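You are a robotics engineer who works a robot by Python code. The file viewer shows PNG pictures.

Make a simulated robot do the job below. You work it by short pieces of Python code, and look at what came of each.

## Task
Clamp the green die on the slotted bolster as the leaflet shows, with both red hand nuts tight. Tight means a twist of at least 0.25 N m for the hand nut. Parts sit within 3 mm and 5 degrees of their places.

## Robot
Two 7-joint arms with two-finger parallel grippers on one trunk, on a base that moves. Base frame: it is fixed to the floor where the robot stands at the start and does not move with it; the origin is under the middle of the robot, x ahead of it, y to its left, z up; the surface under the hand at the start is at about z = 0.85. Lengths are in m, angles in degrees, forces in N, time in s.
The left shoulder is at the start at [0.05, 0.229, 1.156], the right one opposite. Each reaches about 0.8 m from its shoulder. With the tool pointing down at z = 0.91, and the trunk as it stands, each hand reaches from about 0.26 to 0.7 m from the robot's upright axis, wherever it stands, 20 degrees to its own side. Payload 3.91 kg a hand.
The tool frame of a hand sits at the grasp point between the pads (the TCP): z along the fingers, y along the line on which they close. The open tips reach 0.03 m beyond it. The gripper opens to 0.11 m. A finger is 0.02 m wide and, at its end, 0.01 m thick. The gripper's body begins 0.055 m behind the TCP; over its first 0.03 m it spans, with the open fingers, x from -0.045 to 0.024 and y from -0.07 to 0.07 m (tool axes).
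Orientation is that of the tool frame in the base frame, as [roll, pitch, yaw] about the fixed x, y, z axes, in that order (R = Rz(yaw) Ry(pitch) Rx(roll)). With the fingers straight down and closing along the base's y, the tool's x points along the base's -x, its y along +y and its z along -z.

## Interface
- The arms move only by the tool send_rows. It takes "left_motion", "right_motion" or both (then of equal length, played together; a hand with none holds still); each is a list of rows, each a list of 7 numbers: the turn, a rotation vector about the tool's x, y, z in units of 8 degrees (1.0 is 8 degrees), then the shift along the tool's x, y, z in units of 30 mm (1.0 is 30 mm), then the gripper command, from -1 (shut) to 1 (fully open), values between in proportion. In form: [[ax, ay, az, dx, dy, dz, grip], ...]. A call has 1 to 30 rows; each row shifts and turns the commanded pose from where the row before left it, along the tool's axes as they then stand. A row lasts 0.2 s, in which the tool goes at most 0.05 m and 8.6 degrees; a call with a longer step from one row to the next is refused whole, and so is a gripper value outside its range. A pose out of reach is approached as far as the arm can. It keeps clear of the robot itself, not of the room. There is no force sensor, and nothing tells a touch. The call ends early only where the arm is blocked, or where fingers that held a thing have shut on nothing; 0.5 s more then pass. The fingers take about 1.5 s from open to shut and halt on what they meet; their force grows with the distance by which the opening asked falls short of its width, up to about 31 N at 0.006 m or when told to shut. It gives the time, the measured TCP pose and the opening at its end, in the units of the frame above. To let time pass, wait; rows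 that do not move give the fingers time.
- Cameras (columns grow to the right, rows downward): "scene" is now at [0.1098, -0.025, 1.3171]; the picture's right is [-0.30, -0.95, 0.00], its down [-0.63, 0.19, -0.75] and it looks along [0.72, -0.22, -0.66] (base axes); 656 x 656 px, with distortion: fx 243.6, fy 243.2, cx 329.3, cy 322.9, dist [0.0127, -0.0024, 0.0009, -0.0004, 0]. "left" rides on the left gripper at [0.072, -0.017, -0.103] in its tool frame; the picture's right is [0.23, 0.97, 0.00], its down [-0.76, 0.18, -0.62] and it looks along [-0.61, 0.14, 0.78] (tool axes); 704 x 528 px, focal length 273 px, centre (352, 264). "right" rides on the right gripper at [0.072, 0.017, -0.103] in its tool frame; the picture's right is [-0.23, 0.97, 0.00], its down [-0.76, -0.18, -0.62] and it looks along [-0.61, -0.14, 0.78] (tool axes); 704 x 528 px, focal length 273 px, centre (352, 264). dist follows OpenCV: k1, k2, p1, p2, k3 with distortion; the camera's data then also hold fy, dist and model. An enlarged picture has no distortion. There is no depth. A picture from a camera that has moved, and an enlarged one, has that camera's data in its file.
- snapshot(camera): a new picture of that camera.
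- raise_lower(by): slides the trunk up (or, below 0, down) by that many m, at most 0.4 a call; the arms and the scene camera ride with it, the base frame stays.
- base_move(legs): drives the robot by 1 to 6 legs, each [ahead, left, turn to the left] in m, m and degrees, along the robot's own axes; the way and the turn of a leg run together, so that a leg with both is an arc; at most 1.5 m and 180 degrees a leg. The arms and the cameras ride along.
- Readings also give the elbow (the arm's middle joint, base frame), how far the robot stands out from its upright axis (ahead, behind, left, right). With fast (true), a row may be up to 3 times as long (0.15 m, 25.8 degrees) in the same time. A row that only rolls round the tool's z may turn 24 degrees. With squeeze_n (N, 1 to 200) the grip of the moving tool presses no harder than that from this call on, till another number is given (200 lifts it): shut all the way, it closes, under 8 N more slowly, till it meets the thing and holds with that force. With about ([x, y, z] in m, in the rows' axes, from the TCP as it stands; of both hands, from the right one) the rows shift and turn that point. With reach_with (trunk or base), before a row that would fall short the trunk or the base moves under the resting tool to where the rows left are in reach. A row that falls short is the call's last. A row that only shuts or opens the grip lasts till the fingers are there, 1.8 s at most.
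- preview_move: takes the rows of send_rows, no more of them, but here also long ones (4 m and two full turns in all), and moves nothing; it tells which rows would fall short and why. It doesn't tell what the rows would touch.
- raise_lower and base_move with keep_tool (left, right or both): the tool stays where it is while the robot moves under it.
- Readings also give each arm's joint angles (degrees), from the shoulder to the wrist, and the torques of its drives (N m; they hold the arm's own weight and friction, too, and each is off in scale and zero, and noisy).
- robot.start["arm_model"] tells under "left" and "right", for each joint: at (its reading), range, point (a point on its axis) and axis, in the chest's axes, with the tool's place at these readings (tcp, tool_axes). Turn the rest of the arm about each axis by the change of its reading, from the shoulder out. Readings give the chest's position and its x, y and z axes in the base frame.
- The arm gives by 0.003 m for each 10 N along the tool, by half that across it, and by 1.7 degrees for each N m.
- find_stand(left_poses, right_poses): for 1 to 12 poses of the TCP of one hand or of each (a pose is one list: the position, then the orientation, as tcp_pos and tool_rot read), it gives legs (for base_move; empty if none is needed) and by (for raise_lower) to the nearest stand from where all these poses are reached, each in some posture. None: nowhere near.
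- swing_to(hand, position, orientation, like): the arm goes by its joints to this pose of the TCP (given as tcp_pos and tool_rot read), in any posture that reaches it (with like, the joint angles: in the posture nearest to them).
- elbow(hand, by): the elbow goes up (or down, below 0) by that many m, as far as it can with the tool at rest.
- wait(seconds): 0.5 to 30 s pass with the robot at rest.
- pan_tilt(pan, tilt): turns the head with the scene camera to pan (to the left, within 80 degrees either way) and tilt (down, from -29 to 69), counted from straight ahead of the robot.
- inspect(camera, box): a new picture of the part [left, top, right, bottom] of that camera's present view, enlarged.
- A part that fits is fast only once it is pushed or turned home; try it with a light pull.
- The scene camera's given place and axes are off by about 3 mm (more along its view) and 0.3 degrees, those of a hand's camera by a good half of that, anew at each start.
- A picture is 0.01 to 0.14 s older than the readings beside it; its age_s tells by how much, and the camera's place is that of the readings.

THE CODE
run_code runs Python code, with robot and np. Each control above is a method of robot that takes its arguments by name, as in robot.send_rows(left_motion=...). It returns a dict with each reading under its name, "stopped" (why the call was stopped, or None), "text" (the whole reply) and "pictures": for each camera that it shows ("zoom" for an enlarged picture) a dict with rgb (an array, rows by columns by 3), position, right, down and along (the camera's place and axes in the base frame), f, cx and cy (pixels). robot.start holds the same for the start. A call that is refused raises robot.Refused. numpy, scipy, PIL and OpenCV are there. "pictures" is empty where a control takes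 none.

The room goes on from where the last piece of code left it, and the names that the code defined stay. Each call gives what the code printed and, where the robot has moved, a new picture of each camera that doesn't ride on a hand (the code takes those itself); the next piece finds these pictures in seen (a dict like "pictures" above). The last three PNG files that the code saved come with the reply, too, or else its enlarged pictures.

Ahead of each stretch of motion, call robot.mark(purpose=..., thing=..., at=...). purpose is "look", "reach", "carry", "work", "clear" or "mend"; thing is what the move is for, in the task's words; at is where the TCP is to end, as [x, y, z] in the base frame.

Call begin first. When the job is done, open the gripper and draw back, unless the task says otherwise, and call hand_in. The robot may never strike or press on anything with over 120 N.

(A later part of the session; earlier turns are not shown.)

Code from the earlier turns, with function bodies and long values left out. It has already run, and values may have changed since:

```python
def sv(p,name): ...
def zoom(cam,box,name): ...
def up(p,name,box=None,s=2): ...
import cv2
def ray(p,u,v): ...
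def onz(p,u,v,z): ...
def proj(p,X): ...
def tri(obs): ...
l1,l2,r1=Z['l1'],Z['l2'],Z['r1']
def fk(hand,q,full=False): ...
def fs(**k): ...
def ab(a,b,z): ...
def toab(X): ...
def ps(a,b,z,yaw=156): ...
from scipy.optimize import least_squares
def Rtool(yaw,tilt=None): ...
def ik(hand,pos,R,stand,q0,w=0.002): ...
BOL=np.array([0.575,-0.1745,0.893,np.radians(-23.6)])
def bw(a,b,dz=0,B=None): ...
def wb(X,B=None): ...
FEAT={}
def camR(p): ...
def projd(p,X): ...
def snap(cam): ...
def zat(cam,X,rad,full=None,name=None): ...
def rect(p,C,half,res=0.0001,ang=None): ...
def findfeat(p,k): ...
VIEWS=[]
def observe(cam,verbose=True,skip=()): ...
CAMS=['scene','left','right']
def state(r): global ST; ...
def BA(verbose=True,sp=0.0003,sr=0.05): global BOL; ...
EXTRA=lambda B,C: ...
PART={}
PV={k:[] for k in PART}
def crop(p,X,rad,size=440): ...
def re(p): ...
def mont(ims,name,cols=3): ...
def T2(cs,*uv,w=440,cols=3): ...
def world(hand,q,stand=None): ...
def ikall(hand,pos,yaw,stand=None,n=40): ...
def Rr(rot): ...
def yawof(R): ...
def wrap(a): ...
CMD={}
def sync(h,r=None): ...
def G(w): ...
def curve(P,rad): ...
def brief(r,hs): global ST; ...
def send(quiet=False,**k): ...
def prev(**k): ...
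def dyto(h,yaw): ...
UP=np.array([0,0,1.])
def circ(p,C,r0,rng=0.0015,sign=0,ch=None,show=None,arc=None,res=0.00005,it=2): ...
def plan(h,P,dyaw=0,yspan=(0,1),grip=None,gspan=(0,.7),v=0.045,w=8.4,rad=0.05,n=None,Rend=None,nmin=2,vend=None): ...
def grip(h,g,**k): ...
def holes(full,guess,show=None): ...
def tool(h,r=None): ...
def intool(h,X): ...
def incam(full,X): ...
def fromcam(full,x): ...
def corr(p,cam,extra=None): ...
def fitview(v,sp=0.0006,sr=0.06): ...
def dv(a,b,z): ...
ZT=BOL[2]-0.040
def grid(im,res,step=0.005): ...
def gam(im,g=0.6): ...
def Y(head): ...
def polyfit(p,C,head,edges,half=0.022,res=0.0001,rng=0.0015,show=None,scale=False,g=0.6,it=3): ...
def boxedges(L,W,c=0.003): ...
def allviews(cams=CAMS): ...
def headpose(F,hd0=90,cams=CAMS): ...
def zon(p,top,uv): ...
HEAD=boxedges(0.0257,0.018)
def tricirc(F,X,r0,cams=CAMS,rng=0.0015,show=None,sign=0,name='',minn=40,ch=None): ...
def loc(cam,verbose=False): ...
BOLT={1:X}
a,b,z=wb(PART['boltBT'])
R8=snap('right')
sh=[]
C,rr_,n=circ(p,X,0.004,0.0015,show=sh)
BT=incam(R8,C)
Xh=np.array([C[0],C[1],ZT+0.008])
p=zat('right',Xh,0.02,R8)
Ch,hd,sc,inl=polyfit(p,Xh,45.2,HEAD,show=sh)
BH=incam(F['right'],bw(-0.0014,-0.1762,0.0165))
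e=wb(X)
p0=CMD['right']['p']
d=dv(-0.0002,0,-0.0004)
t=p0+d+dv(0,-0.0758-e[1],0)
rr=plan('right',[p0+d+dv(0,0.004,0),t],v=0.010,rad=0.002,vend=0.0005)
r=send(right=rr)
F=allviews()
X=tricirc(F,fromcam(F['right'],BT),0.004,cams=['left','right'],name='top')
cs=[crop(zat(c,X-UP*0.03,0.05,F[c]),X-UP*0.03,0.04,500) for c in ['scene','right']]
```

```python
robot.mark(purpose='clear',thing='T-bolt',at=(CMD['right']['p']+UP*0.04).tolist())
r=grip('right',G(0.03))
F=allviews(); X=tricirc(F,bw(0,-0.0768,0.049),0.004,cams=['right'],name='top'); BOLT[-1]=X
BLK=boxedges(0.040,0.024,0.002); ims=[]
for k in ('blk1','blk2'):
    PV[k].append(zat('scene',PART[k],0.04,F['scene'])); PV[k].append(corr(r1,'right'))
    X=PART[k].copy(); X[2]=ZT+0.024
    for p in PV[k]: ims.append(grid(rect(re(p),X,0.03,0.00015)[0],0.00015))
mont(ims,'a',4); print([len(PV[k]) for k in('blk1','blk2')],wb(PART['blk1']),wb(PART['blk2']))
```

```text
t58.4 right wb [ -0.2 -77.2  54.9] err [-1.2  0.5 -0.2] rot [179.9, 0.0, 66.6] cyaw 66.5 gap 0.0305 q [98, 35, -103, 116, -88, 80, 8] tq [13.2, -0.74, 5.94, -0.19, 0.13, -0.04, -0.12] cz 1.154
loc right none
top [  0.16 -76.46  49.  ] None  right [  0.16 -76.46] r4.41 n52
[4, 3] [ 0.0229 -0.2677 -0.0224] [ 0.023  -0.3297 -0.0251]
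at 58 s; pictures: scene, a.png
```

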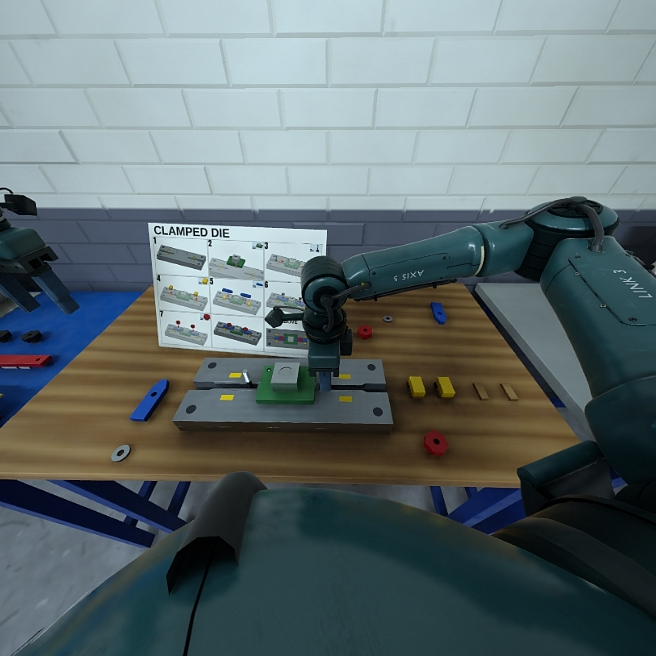

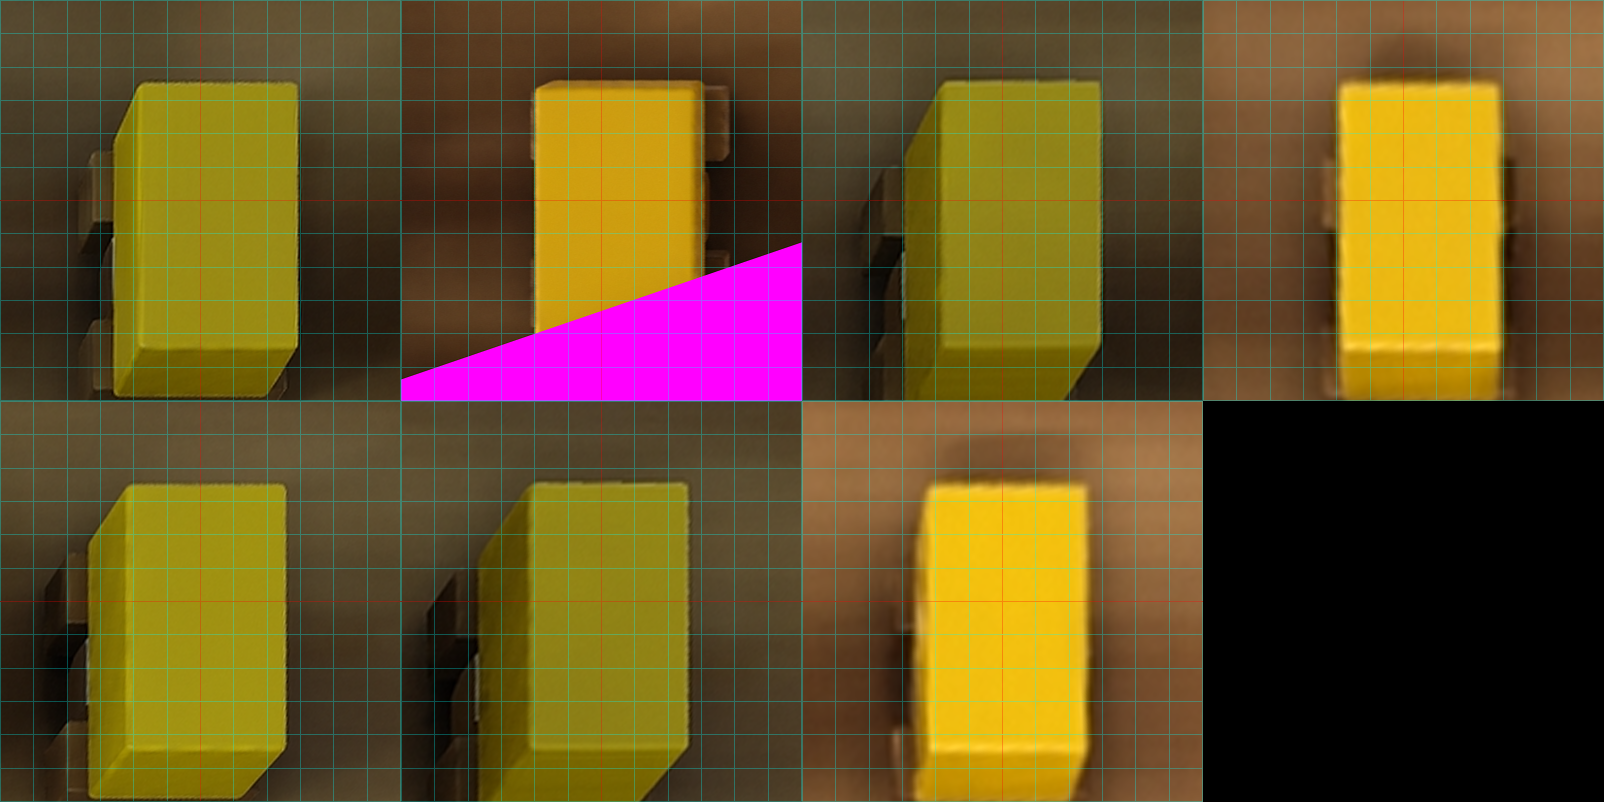

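```python
for k,c0 in (('blk1',(0.0203,-0.2703)),('blk2',(0.0204,-0.3305))):
    obs=[]
    for p in PV[k]:
        p=re(p); C,hd,sc,inl=polyfit(p,bw(*c0,-0.016),0,BLK,half=0.026); obs.append((p,*proj(p,C))); print(k,wb(C),round(hd,2),round(inl,2))
    X,e=tri(obs); print(wb(X),e); PART[k+'T']=X
a,b,z=wb(PART['blk1T']); p0=CMD['right']['p']; g=bw(a,b,z+0.018); t=g+UP*0.02
rr=plan('right',[p0+UP*0.036,bw(a,b,0.085),t],dyaw=dyto('right',Y(90)),grip=G(0.056),gspan=(0.2,0.7),rad=[0.015,0.05],vend=0.001)
robot.mark(purpose='reach',thing='yellow block',at=g.tolist())
r=send(right=rr)
Rn=snap('right'); sh=[]; p=zat('right',PART['blk1T'],0.03,Rn); C,hd,sc,inl=polyfit(p,PART['blk1T'],0,BLK,half=0.026,show=sh); print(wb(C),hd,inl,intool('right',C))
sv(Rn,'a.png'); zat('scene',PART['blk1T'],0.04,name='b')
```

```text
blk1 [ 0.0207 -0.2704 -0.016 ] 0.06 0.94
blk1 [ 0.0199 -0.2697 -0.016 ] -0.48 0.67
blk1 [ 0.0209 -0.2706 -0.016 ] 0.03 0.88
blk1 [ 0.0205 -0.2701 -0.016 ] -0.31 0.38
[ 0.0199 -0.27   -0.0147] [0.0, 0.0002, 0.0001, 0.0002]
blk2 [ 0.0206 -0.3306 -0.016 ] 0.03 1.0
blk2 [ 0.0208 -0.3308 -0.016 ] 0.02 0.89
blk2 [ 0.0205 -0.3305 -0.016 ] -0.23 0.62
[ 0.0202 -0.3304 -0.0153] [0.0001, 0.0001, 0.0001]
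t60.8 right wb [  19.  -270.3   24.1] err [-1.   0.1  0.9] rot [-179.9, -0.1, 66.2] cyaw 66.2 gap 0.0553 q [97, 74, -108, 128, -96, 79, -18] tq [8.53, -0.71, 5.36, 0.57, 0.11, -0.11, -0.12] cz 1.1559
[ 0.0192 -0.2706 -0.0147] 0.015815627906516094 0.6642857142857143 [-0.0004  0.0003  0.0389]
at 61 s; pictures: scene, a.png, b.png
```

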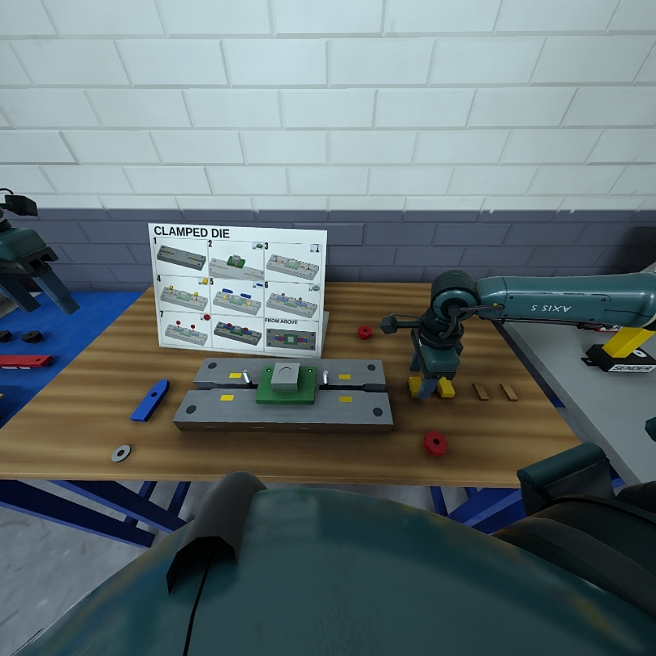

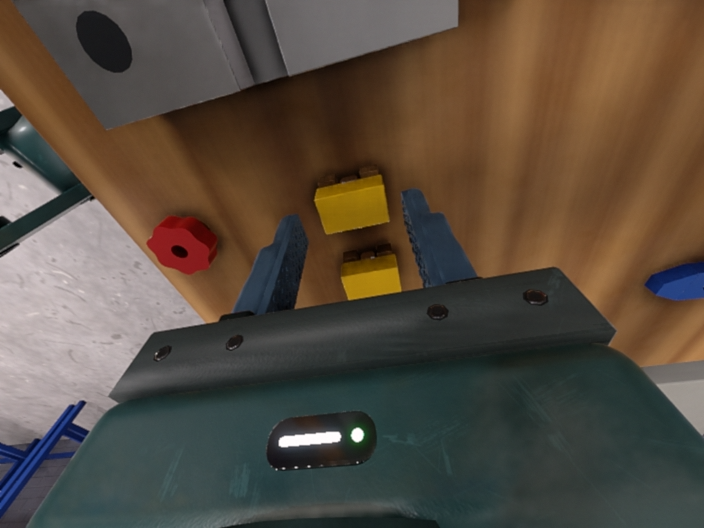

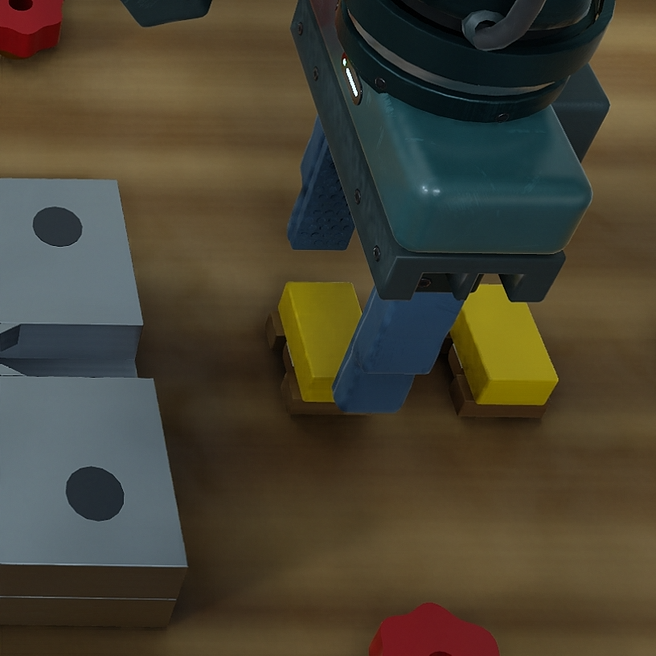

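```python
PV['nutNear'].append(zat('right',PART['nutNear'],0.03,Rn))
def pickblock(k):
    global BK
    X=PART[k+'T'].copy(); X[2]=BOL[2]-0.015
    r=send(right=plan('right',[X+UP*0.018],v=0.012,grip=G(0.052)))
    r=grip('right',-1); assert 0.036<r['right_finger_gap']<0.042
    Rn=snap('right'); p=zat('right',X,0.03,Rn); C,hd,sc,inl=polyfit(p,X,0,BLK,half=0.026); print(wb(C),hd,inl,intool('right',C)); BK=incam(Rn,C)
def blockpose(F,cams):
    sh=[];X=fromcam(F['right'],BK); obs=[]; print('pred',wb(X)*1000)
    for c in cams:
        p=zat(c,X-UP*0.01,0.035,F[c]); C,hd,sc,inl=polyfit(p,X,0,BLK,half=0.025,show=sh,g=1); print(c,(wb(C)*1000).round(2),round(hd,1),round(inl,2)); obs.append((p,*proj(p,C)))
        sh.append(gam(crop(p,X-UP*0.015,0.03,500)['rgb'],0.8))
    mont(sh[::2]+sh[1::2],'a',len(cams)); X,e=tri(obs); print('block',wb(X)*1000,e); return X
pickblock('blk1')
p0=CMD['right']['p']; t=bw(0,0.116,0.047)
rr=plan('right',[p0+UP*0.085,bw(0,-0.1,0.118),bw(0,0.116,0.118),t],rad=[0.03,0.05,0.015],vend=0.0005)
robot.mark(purpose='carry',thing='yellow block',at=bw(0,0.116,0.034).tolist())
r=send(right=rr)
F=allviews(); X=blockpose(F,CAMS)
```

```text
t61.7 right wb [  20.7 -271.3    3.8] err [ 0.2 -1.5  0.8] rot [-179.9, -0.1, 66.2] cyaw 66.2 gap 0.0514 q [94, 73, -110, 127, -99, 77, -17] tq [8.57, -0.75, 5.42, 0.87, 0.09, -0.12, -0.08] cz 1.1559
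t62.5 right wb [  20.8 -271.3    3.9] err [ 0.3 -1.5  0.9] rot [-179.9, -0.1, 66.2] cyaw 66.2 gap 0.0393 q [94, 73, -110, 127, -99, 77, -17] tq [8.59, -0.17, 5.37, 0.93, 0.14, -0.1, -0.13] cz 1.1559
[ 0.0201 -0.2692 -0.015 ] -0.2932106569595314 0.7321428571428571 [ 0.0021 -0.0007  0.0189]
t66.2 right wb [ -1.3 117.   47.6] err [-0.8  1.5  0.6] rot [-179.9, -0.1, 66.2] cyaw 66.2 gap 0.0393 q [94, -1, -101, 77, -83, 80, 5] tq [16.61, 0.63, 6.19, -0.59, 0.08, -0.15, -0.09] cz 1.1554
loc right 2 [-0.33 -0.18  0.38]
pred [ -0.5715 117.0363  28.26  ]
scene [ -0.64 117.54  28.26] -0.1 0.66
left [ -0.88 116.52  28.26] 0.0 0.76
right [ -0.64 117.01  28.26] 0.1 0.71
block [ -0.7118 117.2374  28.7131] [0.0002, 0.0002, 0.0001]
at 66 s; pictures: scene, a.png
```

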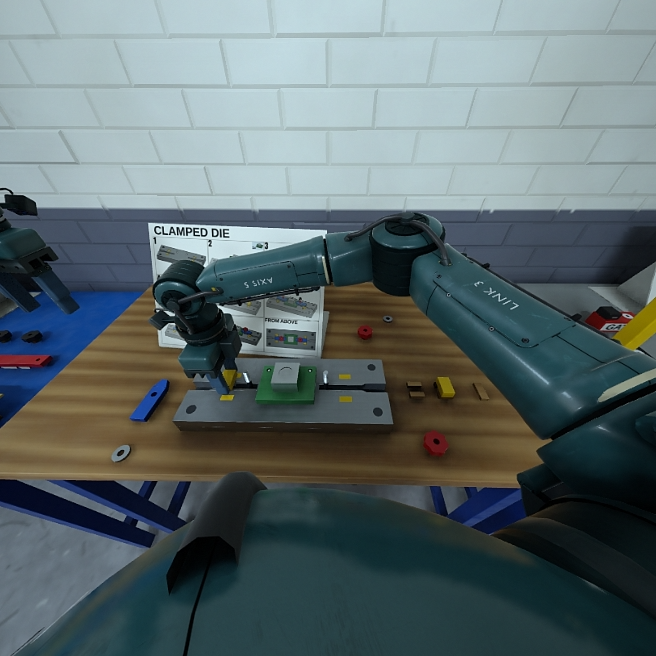

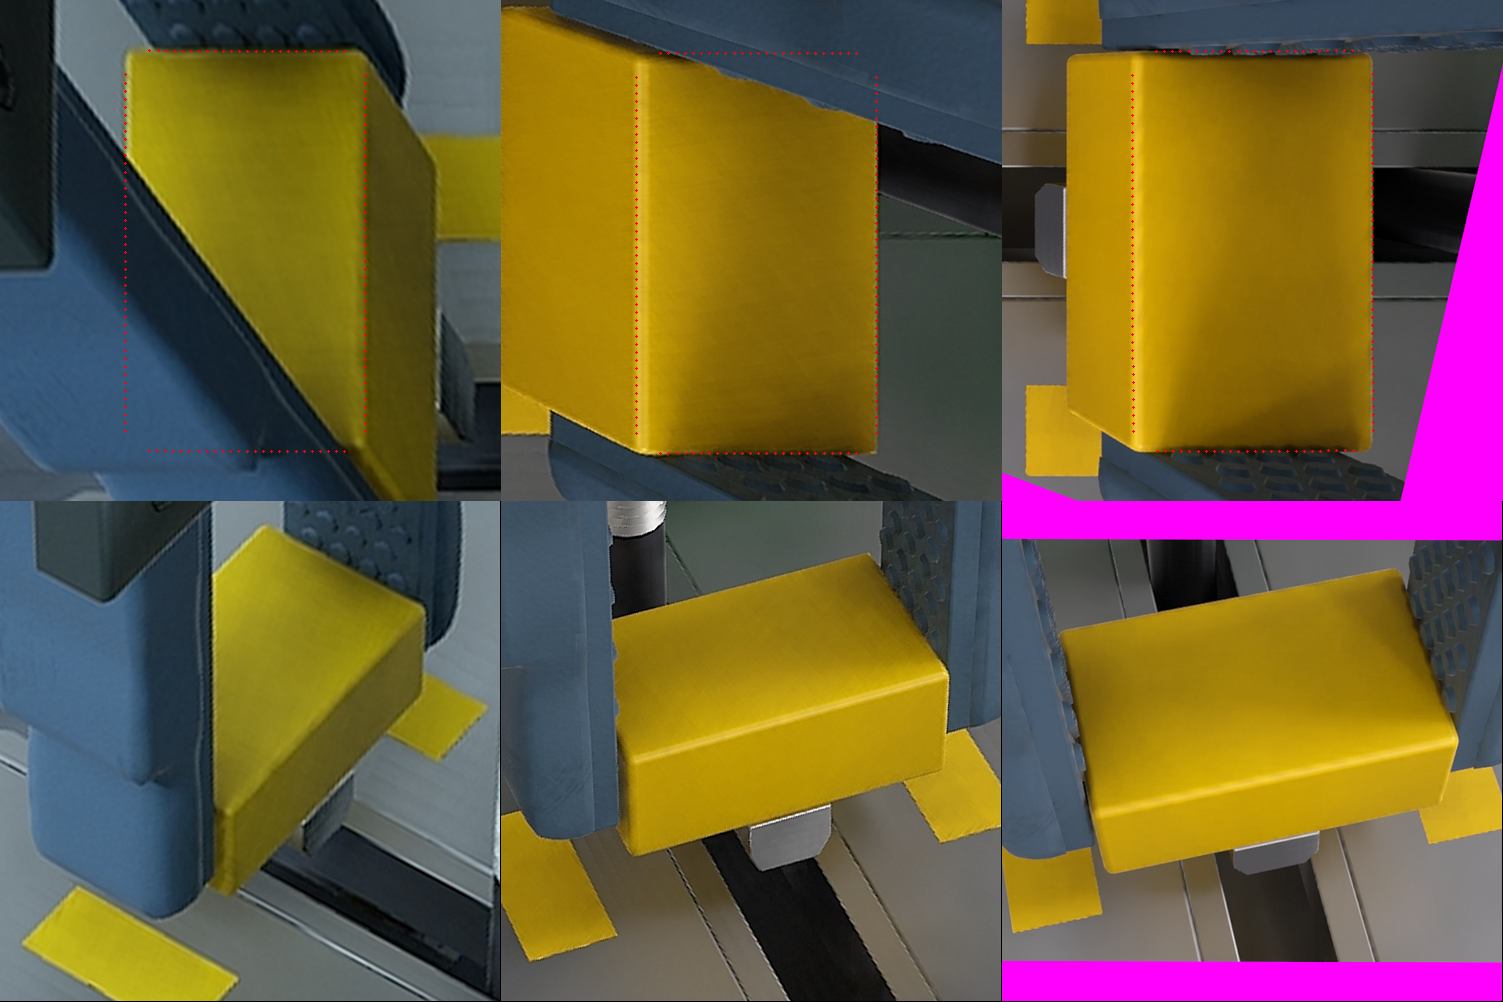

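```python
def setblock(X,sb,cams):
    global BK,F
    BK=incam(F['right'],X); e=wb(X); p0=CMD['right']['p']; d=dv(-e[0],sb*0.116-e[1],0)*0.85
    r=send(right=plan('right',[p0+d-UP*0.003,p0+d+UP*(0.0156-e[2])],v=0.004,rad=0.001,vend=0.0005))
    F=allviews(); X=blockpose(F,cams); e=wb(X)
    assert e[2]<0.0172 and abs(e[1]-sb*0.116)<0.0015
    robot.mark(purpose='clear',thing='yellow block',at=(CMD['right']['p']+UP*0.06).tolist())
    r=grip('right',G(0.056))
    F=allviews(); BK=incam(F['right'],bw(e[0],e[1],0.016)); return blockpose(F,cams)
X=setblock(X,1,CAMS)
```

```text
t67.2 right wb [  0.1 115.8  34.8] err [-0.1  1.   0.9] rot [-179.9, -0.1, 66.2] cyaw 66.2 gap 0.0393 q [93, -1, -102, 77, -84, 79, 5] tq [15.87, 0.02, 6.02, -0.43, 0.06, -0.14, -0.07] cz 1.1554
loc left 2 [ 0.05  0.88 -0.42]
loc right 2 [-0.38 -1.06 -0.06]
pred [ -0.3875 116.9227  15.2986]
scene [ -0.57 117.07  15.3 ] -0.2 0.54
left [ -0.1  117.02  15.3 ] 0.0 0.77
right [ -0.14 117.03  15.3 ] -0.0 0.56
block [ -0.2425 117.0262  15.1717] [0.0003, 0.0001, 0.0001]
t67.8 right wb [  0.1 115.8  34.8] err [-0.1  1.   0.9] rot [-179.9, -0.1, 66.2] cyaw 66.2 gap 0.0564 q [93, -1, -102, 77, -84, 79, 5] tq [15.24, 0.16, 6.04, -0.65, 0.17, -0.04, -0.15] cz 1.1554
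loc right 2 [-0.33 -0.99 -0.02]
pred [ -0.2425 117.0262  16.    ]
scene [ -0.88 116.67  16.  ] -0.3 0.58
left [  0.05 117.59  16.  ] -0.0 0.83
right [ -0.05 117.56  16.  ] -0.1 0.49
block [ -0.2325 117.0344  15.2469] [0.0001, 0.0001, 0.0001]
at 68 s; pictures: scene, a.png
```

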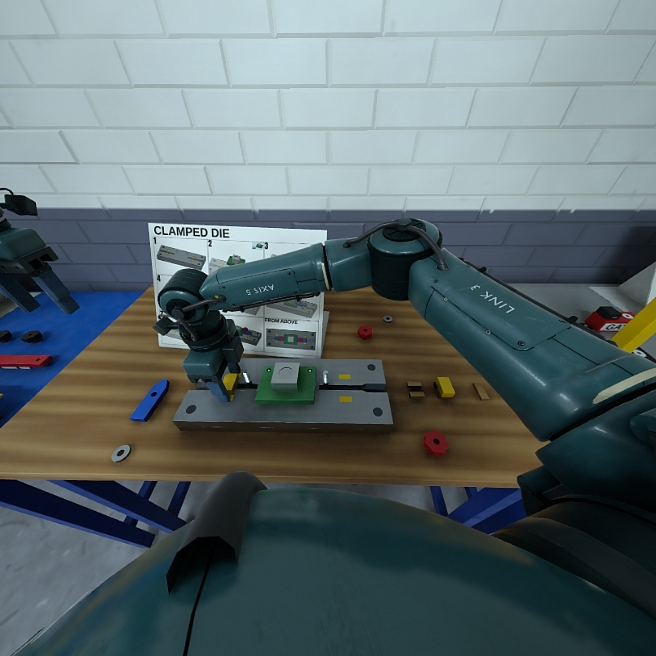

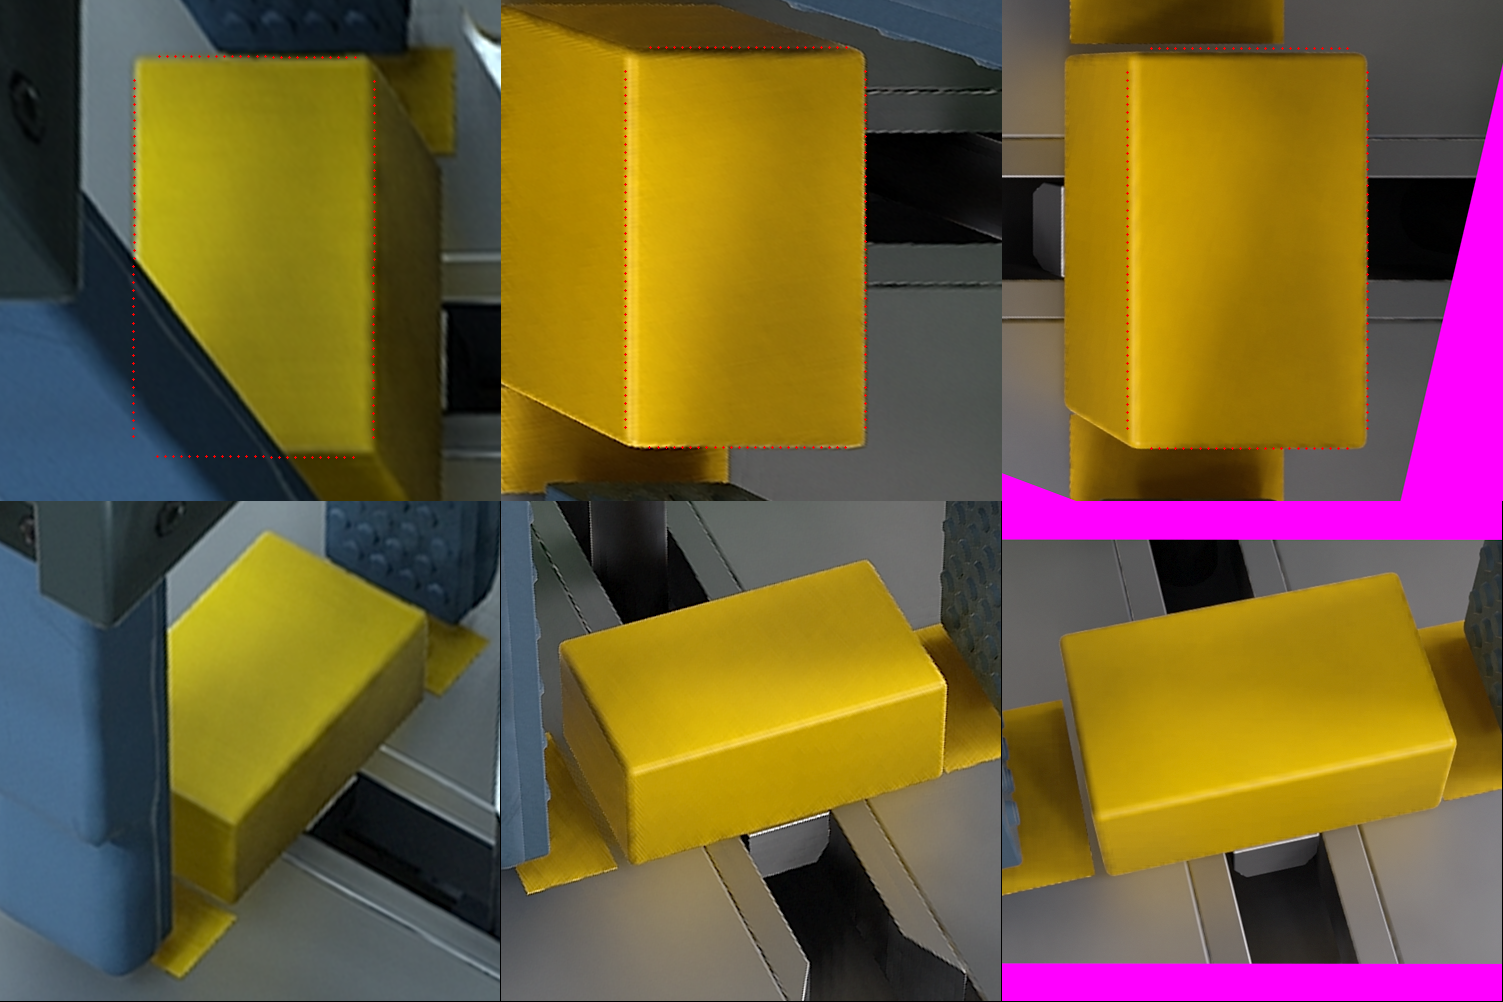

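```python
a,b,z=wb(PART['blk2T']); p0=CMD['right']['p']; g=bw(a,b,0.003); t=g+UP*0.02
robot.mark(purpose='reach',thing='yellow block',at=g.tolist())
rr=plan('right',[p0+UP*0.068,bw(0.01,-0.15,0.102),bw(a,b,0.07),g],rad=[0.02,0.05,0.035],vend=0.001,grip=G(0.054))
r=send(right=rr)
X=PART['blk2T'].copy(); X[2]=BOL[2]-0.015
r=grip('right',-1); assert 0.036<r['right_finger_gap']<0.042
Rn=snap('right'); p=zat('right',X,0.03,Rn); C,hd,sc,inl=polyfit(p,X,0,BLK,half=0.026); print(wb(C),hd,inl,intool('right',C)); BK=incam(Rn,C)
p0=CMD['right']['p']; t=bw(0,-0.116,0.047)
rr=plan('right',[p0+UP*0.07,t+UP*0.03,t],rad=[0.04,0.02],vend=0.0005)
robot.mark(purpose='carry',thing='yellow block',at=bw(0,-0.116,0.034).tolist())
r=send(right=rr)
F=allviews(); X=blockpose(F,['scene','right'])
```

```text
t71.5 right wb [  18.8 -330.7    4.4] err [-1.4  0.2  1.4] rot [180.0, 0.2, 66.1] cyaw 66.2 gap 0.0531 q [93, 85, -108, 127, -100, 78, -29] tq [6.94, -0.12, 5.37, 1.25, 0.11, -0.04, -0.09] cz 1.156
t72.2 right wb [  19.9 -330.5    4. ] err [-0.3  0.   1. ] rot [180.0, 0.1, 66.1] cyaw 66.2 gap 0.0393 q [93, 85, -108, 127, -99, 78, -29] tq [6.63, -0.81, 5.5, 0.78, 0.02, -0.07, -0.11] cz 1.156
[ 0.0195 -0.3312 -0.015 ] -0.2100695381792311 0.6892857142857143 [-0.0007 -0.0004  0.019 ]
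t75.1 right wb [   1.1 -113.8   47.9] err [1.9 1.5 0.9] rot [180.0, 0.2, 66.1] cyaw 66.2 gap 0.0392 q [99, 42, -105, 121, -89, 79, 6] tq [13.34, -0.4, 6.28, -0.35, 0.2, 0.03, -0.16] cz 1.1533
loc left 2 [-0.03  0.87 -0.48]
loc right none
pred [   0.4227 -114.6724   28.5394]
scene [  -0.3  -116.11   28.54] 2.6 0.33
right [   0.25 -114.59   28.54] 0.2 0.66
block [   0.271  -115.8153   27.2647] [0.0005, 0.0005]
at 75 s; pictures: scene, a.png
```

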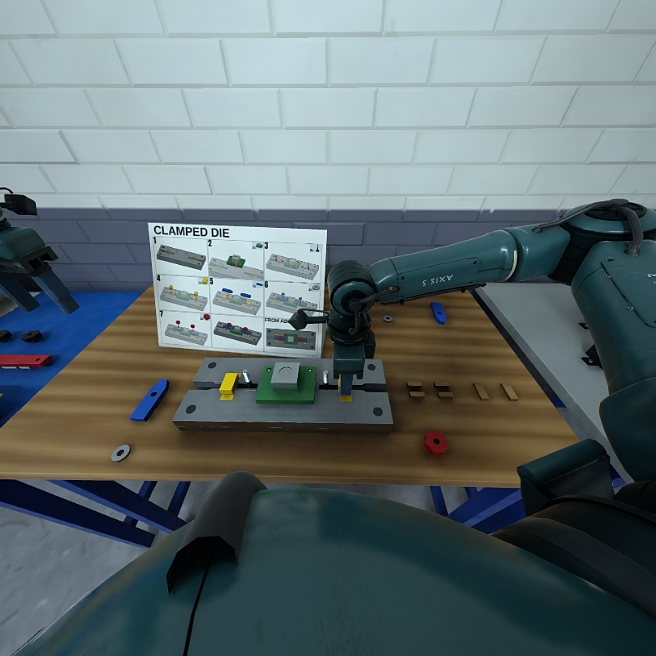

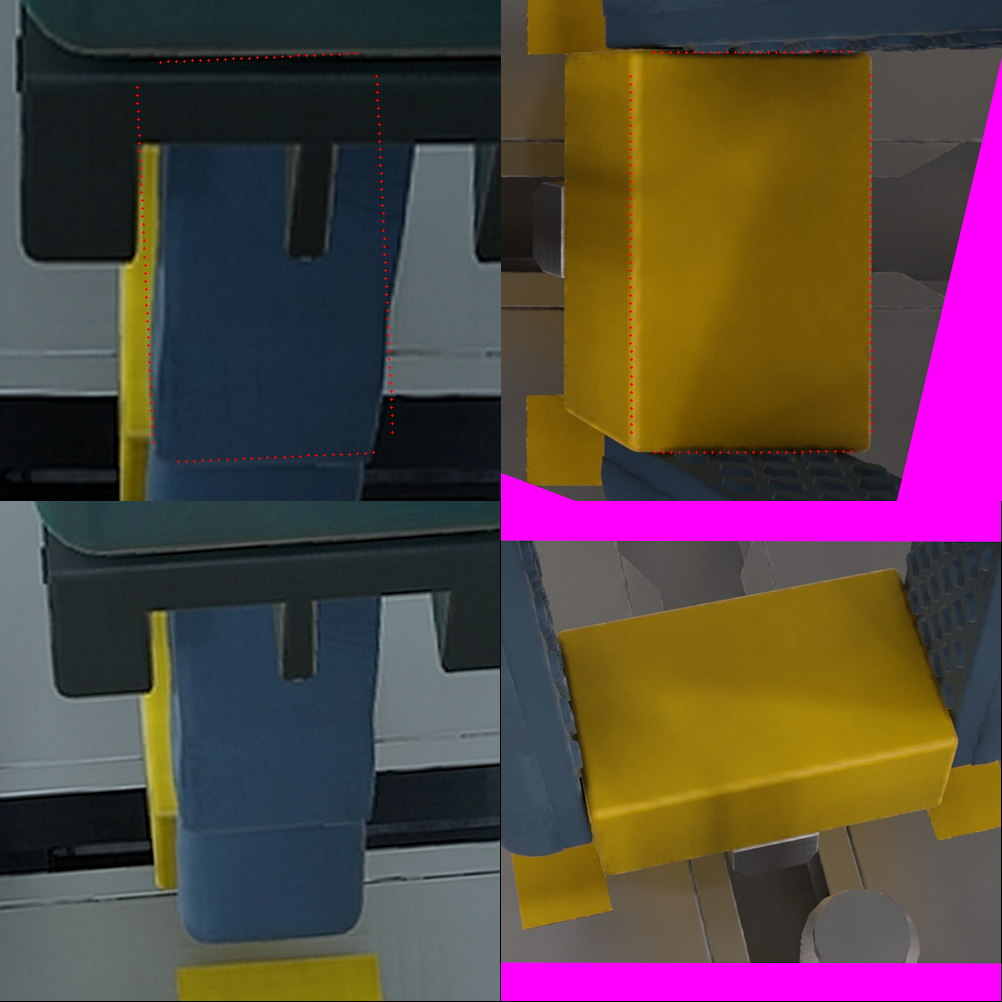

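```python
def edgeloc(cam,verbose=True):
    full=snap(cam); raw=full['raw']
    VIEWS[:]=[v for v in VIEWS if not (v['cam']==cam and np.abs(v['pos']-raw['position']).max()<1e-6)]
    full=corr(raw,cam); Q=[];N=[];D=[]
    for k,(a,b) in FEAT.items():
        C=bw(a,b)
        if np.linalg.norm(C-full['position'])>0.45: continue
        p=zat(cam,C,0.018,full)
        if p is None: continue
        res=0.0001; im,f=rect(p,C,0.018,res); gi=cv2.GaussianBlur(im.astype('f4'),(0,0),1.2); n0=im.shape[0]//2
        if k[0]=='mark':
            q=[(s*.0055,t) for s in(1,-1) for t in np.linspace(-.0105,.0105,30)]+[(t,s*.012) for s in(1,-1) for t in np.linspace(-.004,.004,14)]
            n=[(s,0) for s in(1,-1) for t in range(30)]+[(0,s) for s in(1,-1) for t in range(14)]
        else:
            an=np.radians(np.arange(0,360,6)); n=np.c_[np.cos(an),np.sin(an)]; q=n*0.00897
        q=np.array(q);n=np.array(n,float); ds=np.arange(-.003,.003,res/2); S=q[:,None]+ds[None,:,None]*n[:,None]
        pr=cv2.remap(gi,(n0-S[...,1]/res).astype('f4'),(n0-S[...,0]/res).astype('f4'),cv2.INTER_LINEAR)
        s=(pr[...,0]+pr[...,1])/2-pr[...,2] if k[0]=='mark' else -pr.mean(2)
        e=-np.gradient(s,axis=1); j=e[:,14:-14].argmax(1)+14
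        for i in range(len(q)):
            ci,co=pr[i,j[i]-12],pr[i,j[i]+12]; gray=abs(co[2]-co[0])<0.33*co.max() and co[2]<co[0]*1.15 and co[1]>20
            ok=gray and ((s[i,j[i]-12]-s[i,j[i]+12]>35) if k[0]=='mark' else (ci.mean()<0.8*co.mean() and ci[2]<ci[0]*1.25+3))
            if ok:
                X=C+dv(*(q[i]+ds[j[i]]*n[i]),0); d=wb(X)-wb(full['position']); D.append(d/-d[2]); Q.append(q[i]+[a,b]); N.append(n[i])
    if len(Q)<25: print('edgeloc',cam,'too few',len(Q)); return full
    Q,N,D=map(np.array,(Q,N,D)); c0=wb(full['position'])
    def r_(x):
        c=c0+x; return np.r_[((c[:2]+D[:,:2]*c[2]-Q)*N).sum(1)/0.0002,x/0.0006]
    s=least_squares(r_,np.zeros(3),loss='soft_l1',x_scale=1e-3); s=least_squares(r_,s.x,loss='cauchy',f_scale=0.7,x_scale=1e-3)
    VIEWS.append(dict(cam=cam,pos=np.array(raw['position']),R=camR(raw),obs={},stand=0,n=np.r_[dv(*s.x),0,0,0]))
    if verbose: print('edgeloc',cam,len(Q),'inl %.2f'%(np.abs(s.fun[:-3])<1).mean(),(s.x*1000).round(2))
    return corr(raw,cam)
def loc(cam,verbose=False):
    full=snap(cam)
    for v in VIEWS[::-1]:
        if v['cam']==cam and np.abs(v['pos']-full['raw']['position']).max()<1e-6: return full
    v=observe(cam,False)
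    if fitview(v) and (len(v['obs'])>=3 or cam=='scene'):
        VIEWS.append(v); return corr(v.pop('full'),cam)
    return edgeloc(cam)
F['right']=edgeloc('right'); X=fromcam(F['right'],BK); print(wb(X)*1000)
mont([grid(rect(zat('right',bw(0,-0.125,0),0.05,F['right']),bw(0,-0.125,0),0.04)[0],0.0001)],'a')
```

```text
edgeloc right 99 inl 0.89 [ 0.37 -0.08 -0.04]
[   0.7894 -114.7534   28.5036]
at 75 s; pictures: a.png
```

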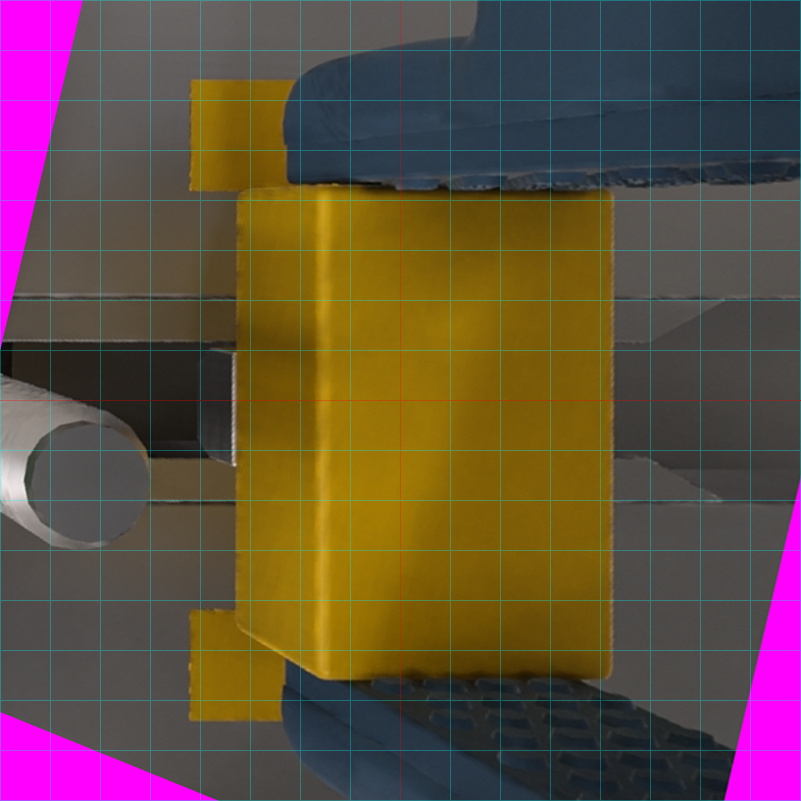

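```python
p0=CMD['right']['p']; d=dv(-0.0004,-0.0006,0)
r=send(right=plan('right',[p0+d-UP*0.003,p0+d-UP*0.0128],v=0.004,rad=0.001,vend=0.0005))
F=allviews(); X=fromcam(F['right'],BK); e=wb(X); print(e*1000)
p=zat('right',X,0.035,F['right']); C,hd,sc,inl=polyfit(p,X,0,BLK,half=0.026); print(wb(C),hd,inl)
mont([gam(crop(p,X-UP*0.015,0.03,500)['rgb'],0.8)],'a')
assert e[2]<0.0172 and abs(e[1]+0.116)<0.0015
robot.mark(purpose='clear',thing='yellow block',at=(CMD['right']['p']+UP*0.06).tolist())
r=grip('right',G(0.054))
F=allviews(); ims=[]
PV['clampL']+= [zat('scene',PART['clampL'],0.07,F['scene']),zat('left',PART['clampL'],0.07,F['left'])]; PV['clampR'].append(zat('scene',PART['clampR'],0.07,F['scene']))
for k,X in (('clampL',bw(-0.012,0.283,-0.028)),('clampR',bw(0.283,-0.403,-0.028))):
    for p in PV[k]: ims.append(grid(rect(re(p),X,(0.04,0.065),0.0002)[0],0.0002,0.01))
mont(ims,'b',4)
```

```text
t76.2 right wb [   0.8 -115.5   33.8] err [ 1.6  0.5 -0.4] rot [180.0, 0.2, 66.1] cyaw 66.2 gap 0.0392 q [97, 42, -106, 120, -91, 78, 6] tq [12.6, -1.01, 6.01, -0.12, 0.06, -0.13, -0.1] cz 1.1533
edgeloc right 88 inl 0.81 [ 1.17 -0.02 -1.21]
[   0.1359 -115.3752   15.0418]
[ 0.0001 -0.1153  0.015 ] -0.4694820734796101 0.6607142857142857
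t76.8 right wb [   1.  -115.3   33.8] err [ 1.8  0.6 -0.4] rot [180.0, 0.2, 66.1] cyaw 66.2 gap 0.0543 q [97, 42, -106, 120, -91, 78, 6] tq [12.3, -0.58, 5.72, 0.06, 0.16, -0.04, -0.12] cz 1.1533
edgeloc right 91 inl 0.81 [ 1.15 -0.04 -1.2 ]
at 77 s; pictures: scene, a.png, b.png
```

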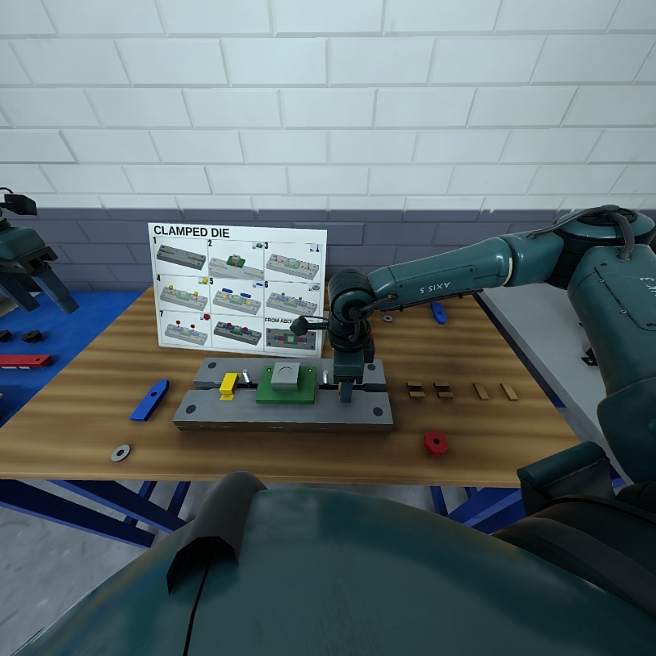

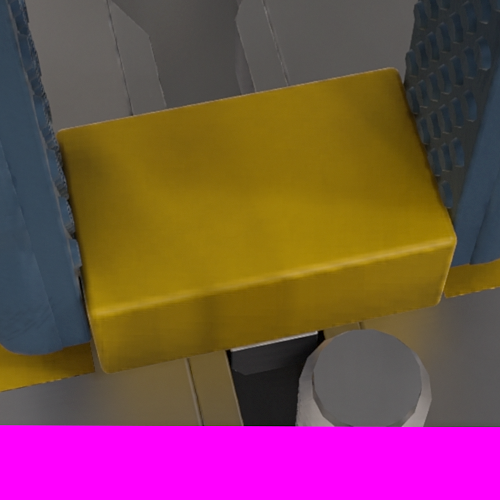

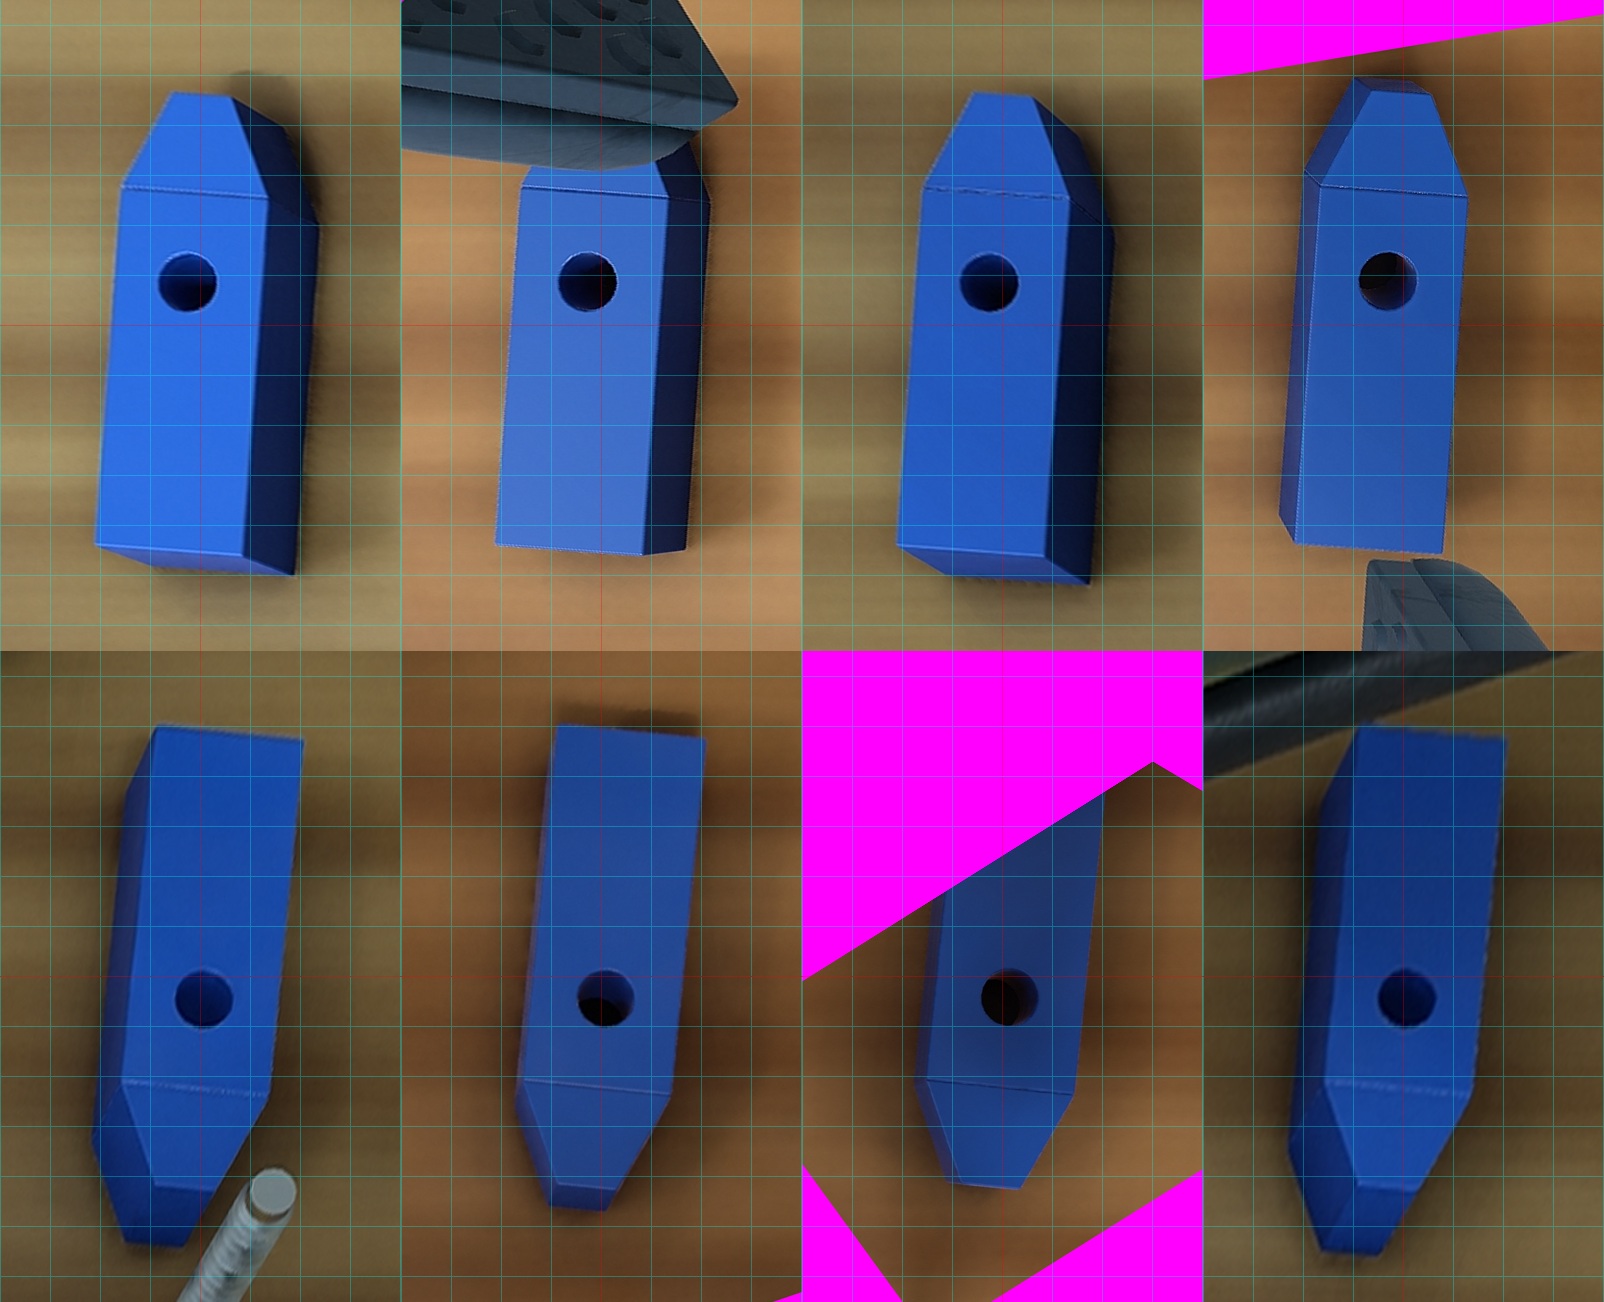

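```python
CLP=[((-.052,.015),(.017,.015)),((-.052,-.015),(.017,-.015)),((-.054,-.013),(-.054,.013)),((.038,-.005),(.038,.005)),((.019,.0145),(.037,.0065)),((.019,-.0145),(.037,-.0065))]
CL={}
for k,c0,h0 in (('clampL',(-0.0034,0.2856),-4),('clampR',(0.2786,-0.4039),174.6)):
    obs=[];hs=[]
    for p in PV[k]:
        p=re(p); C,rr_,n=circ(p,bw(*c0,-0.028),0.0058,0.001,1); obs.append((p,*proj(p,C)))
        C2,hd,sc,inl=polyfit(p,C,h0,CLP,half=0.06,g=1,rng=0.001); hs.append(hd); print(k,wb(C),round(rr_,4),n,wb(C2),round(hd,2),round(inl,2))
    X,e=tri(obs); print(wb(X),e); X[2]=BOL[2]-0.028; CL[k]=(X,np.median(hs))
def hv(hd): return dv(np.cos(np.radians(hd)),np.sin(np.radians(hd)),0)
gl=CL['clampL'][0]-0.014*hv(CL['clampL'][1])+UP*0.0208; gr=CL['clampR'][0]-0.014*hv(CL['clampR'][1])+UP*0.0208
p0=CMD['right']['p']
rr=plan('right',[p0+UP*0.04,bw(0.06,-0.24,0.085),gr+UP*0.06,gr+UP*0.018],dyaw=dyto('right',Y(CL['clampR'][1])),yspan=(0.2,0.9),grip=G(0.046),gspan=(0.2,0.8),rad=[0.015,0.08,0.03],vend=0.001)
rl=plan('left',[gl+UP*0.07,gl+UP*0.018],dyaw=dyto('left',Y(CL['clampL'][1])),grip=G(0.046),n=len(rr),vend=0.001)
prev(left=rl,right=rr)
STD=(*ST['chest position'][:2],np.degrees(np.arctan2(ST['chest axes'][0][1],ST['chest axes'][0][0])),1.155)
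print(ik('right',gr,Rtool(Y(174.6)),STD,np.array([88,70,-103,45,-85,80,-150.]))) 
```

```text
clampL [-0.0035  0.2856 -0.028 ] 0.0058 100 [-0.0035  0.2856 -0.028 ] -4.1 0.75
clampL [-0.0034  0.2858 -0.028 ] 0.0058 94 [-0.0032  0.2858 -0.028 ] -4.08 0.59
clampL [-0.0035  0.2857 -0.028 ] 0.0058 97 [-0.0035  0.2856 -0.028 ] -4.05 0.75
clampL [-0.0032  0.2862 -0.028 ] 0.0058 95 [-0.0032  0.2861 -0.028 ] -4.13 0.95
[-0.0033  0.286  -0.0284] [0.0001, 0.0001, 0.0, 0.0]
clampR [ 0.2785 -0.4037 -0.028 ] 0.0057 95 [ 0.2782 -0.4037 -0.028 ] 174.39 0.76
clampR [ 0.2786 -0.4039 -0.028 ] 0.0057 103 [ 0.2785 -0.4039 -0.028 ] 174.4 0.89
clampR [ 0.2789 -0.4045 -0.028 ] 0.0057 102 [ 0.2807 -0.4049 -0.028 ] 172.38 0.39
clampR [ 0.2786 -0.4037 -0.028 ] 0.0057 83 [ 0.2784 -0.4037 -0.028 ] 174.34 0.71
[ 0.2789 -0.4041 -0.0284] [0.0002, 0.0002, 0.0005, 0.0002]
every row is in reach
(array([  84.4857,   47.6557,  -99.8245,   39.7682,  -81.5927,   78.2823, -164.7365]), np.float64(2.0244912061151777e-07), np.float64(0.00022755838035002702))
at 77 s; pictures: scene
```

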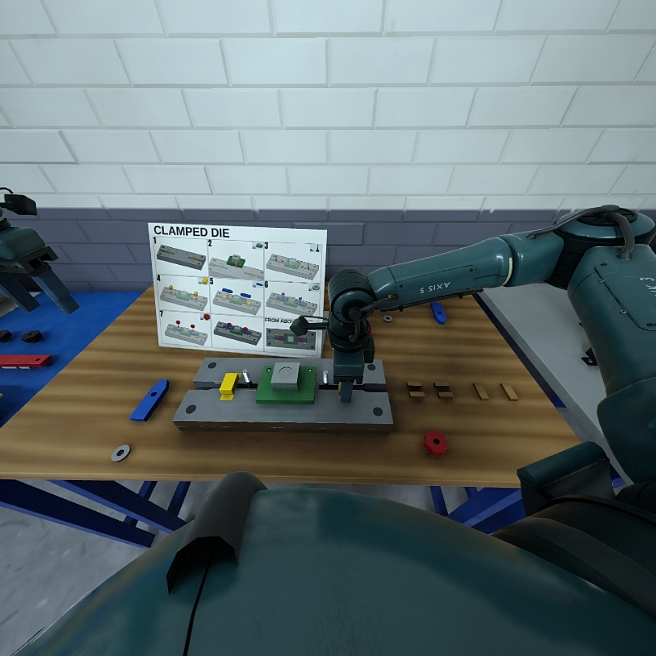

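```python
PV['washL']+=[zat('scene',PART['washL'],0.025,F['scene'])]
robot.mark(purpose='reach',thing='blue clamps',at=gr.tolist())
r=send(left=rl,right=rr)
F=allviews()
for h,k in (('left','clampL'),('right','clampR')):
    X=tricirc(F,CL[k][0],0.0058,cams=[h],sign=1,name=k); print(intool(h,X))
for sb in (1,-1): X=tricirc(F,BOLT[sb],0.004,cams=['scene','left'],name='bolt%d'%sb)
sh=[]
for sb in (1,-1):
    X=bw(0,sb*.116,0.0153); C,hd,sc,inl=polyfit(zat('scene',X,0.03,F['scene']),X,0,BLK,half=0.026); print('block',wb(C),hd,inl)
tp,Rt=tool('left'); tip=tp+Rt@[0,0,0.03]
cs=[crop(zat(c,tip,0.05,F[c]),tip,0.045,700) for c in ['scene','left']]
for c in cs:
    for sx in (1,-1):
        for sy in (1,-1):
            u,v=proj(c,tp+Rt@[sx*.01,sy*ST['left_finger_gap']/2,0.03]); cv2.circle(c['rgb'],(int(u),int(v)),2,(255,0,0),-1)
mont(cs,'a'); sv(F['left'],'b.png')
```

```text
t80.6 left wb [-16.4 287.3  11.8] err [ 0.9 -0.1  1. ] rot [179.9, 0.1, -27.7] cyaw -27.9 gap 0.046 q [97, 47, -111, 96, -87, 74, 25] tq [10.45, 0.21, 6.72, -0.47, -0.14, -0.3, 0.01] cz 1.1544
t80.6 right wb [ 294.1 -404.9   12.2] err [ 1.4 -0.   1.4] rot [179.8, 0.2, 150.5] cyaw 150.6 gap 0.045 q [87, 48, -102, 41, -81, 80, -164] tq [15.54, 0.05, 4.01, -0.83, 0.09, -0.11, -0.07] cz 1.1544
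edgeloc left 164 inl 0.79 [ 0.17 -1.09 -0.72]
edgeloc right too few 0
clampL [ -3.19 285.92 -28.  ] None  left [ -3.19 285.92] r5.96 n94
[0.0133 0.0004 0.0398]
clampR [ 277.87 -402.39  -28.  ] None  right [ 277.87 -402.39] r5.69 n111
[0.0166 0.0008 0.0402]
bolt1 [ 0.32 76.92 49.13] None  scene [ 0.32 76.92] r3.98 n107
bolt-1 [ -0.12 -77.04  49.  ] None  scene [ -0.12 -77.04] r4.00 n108
block [-0.0004  0.1169  0.0153] -0.020834296460386065 0.9928571428571429
block [ 0.0003 -0.1144  0.0153] -0.060942824160270116 0.65
at 81 s; pictures: scene, a.png, b.png
```

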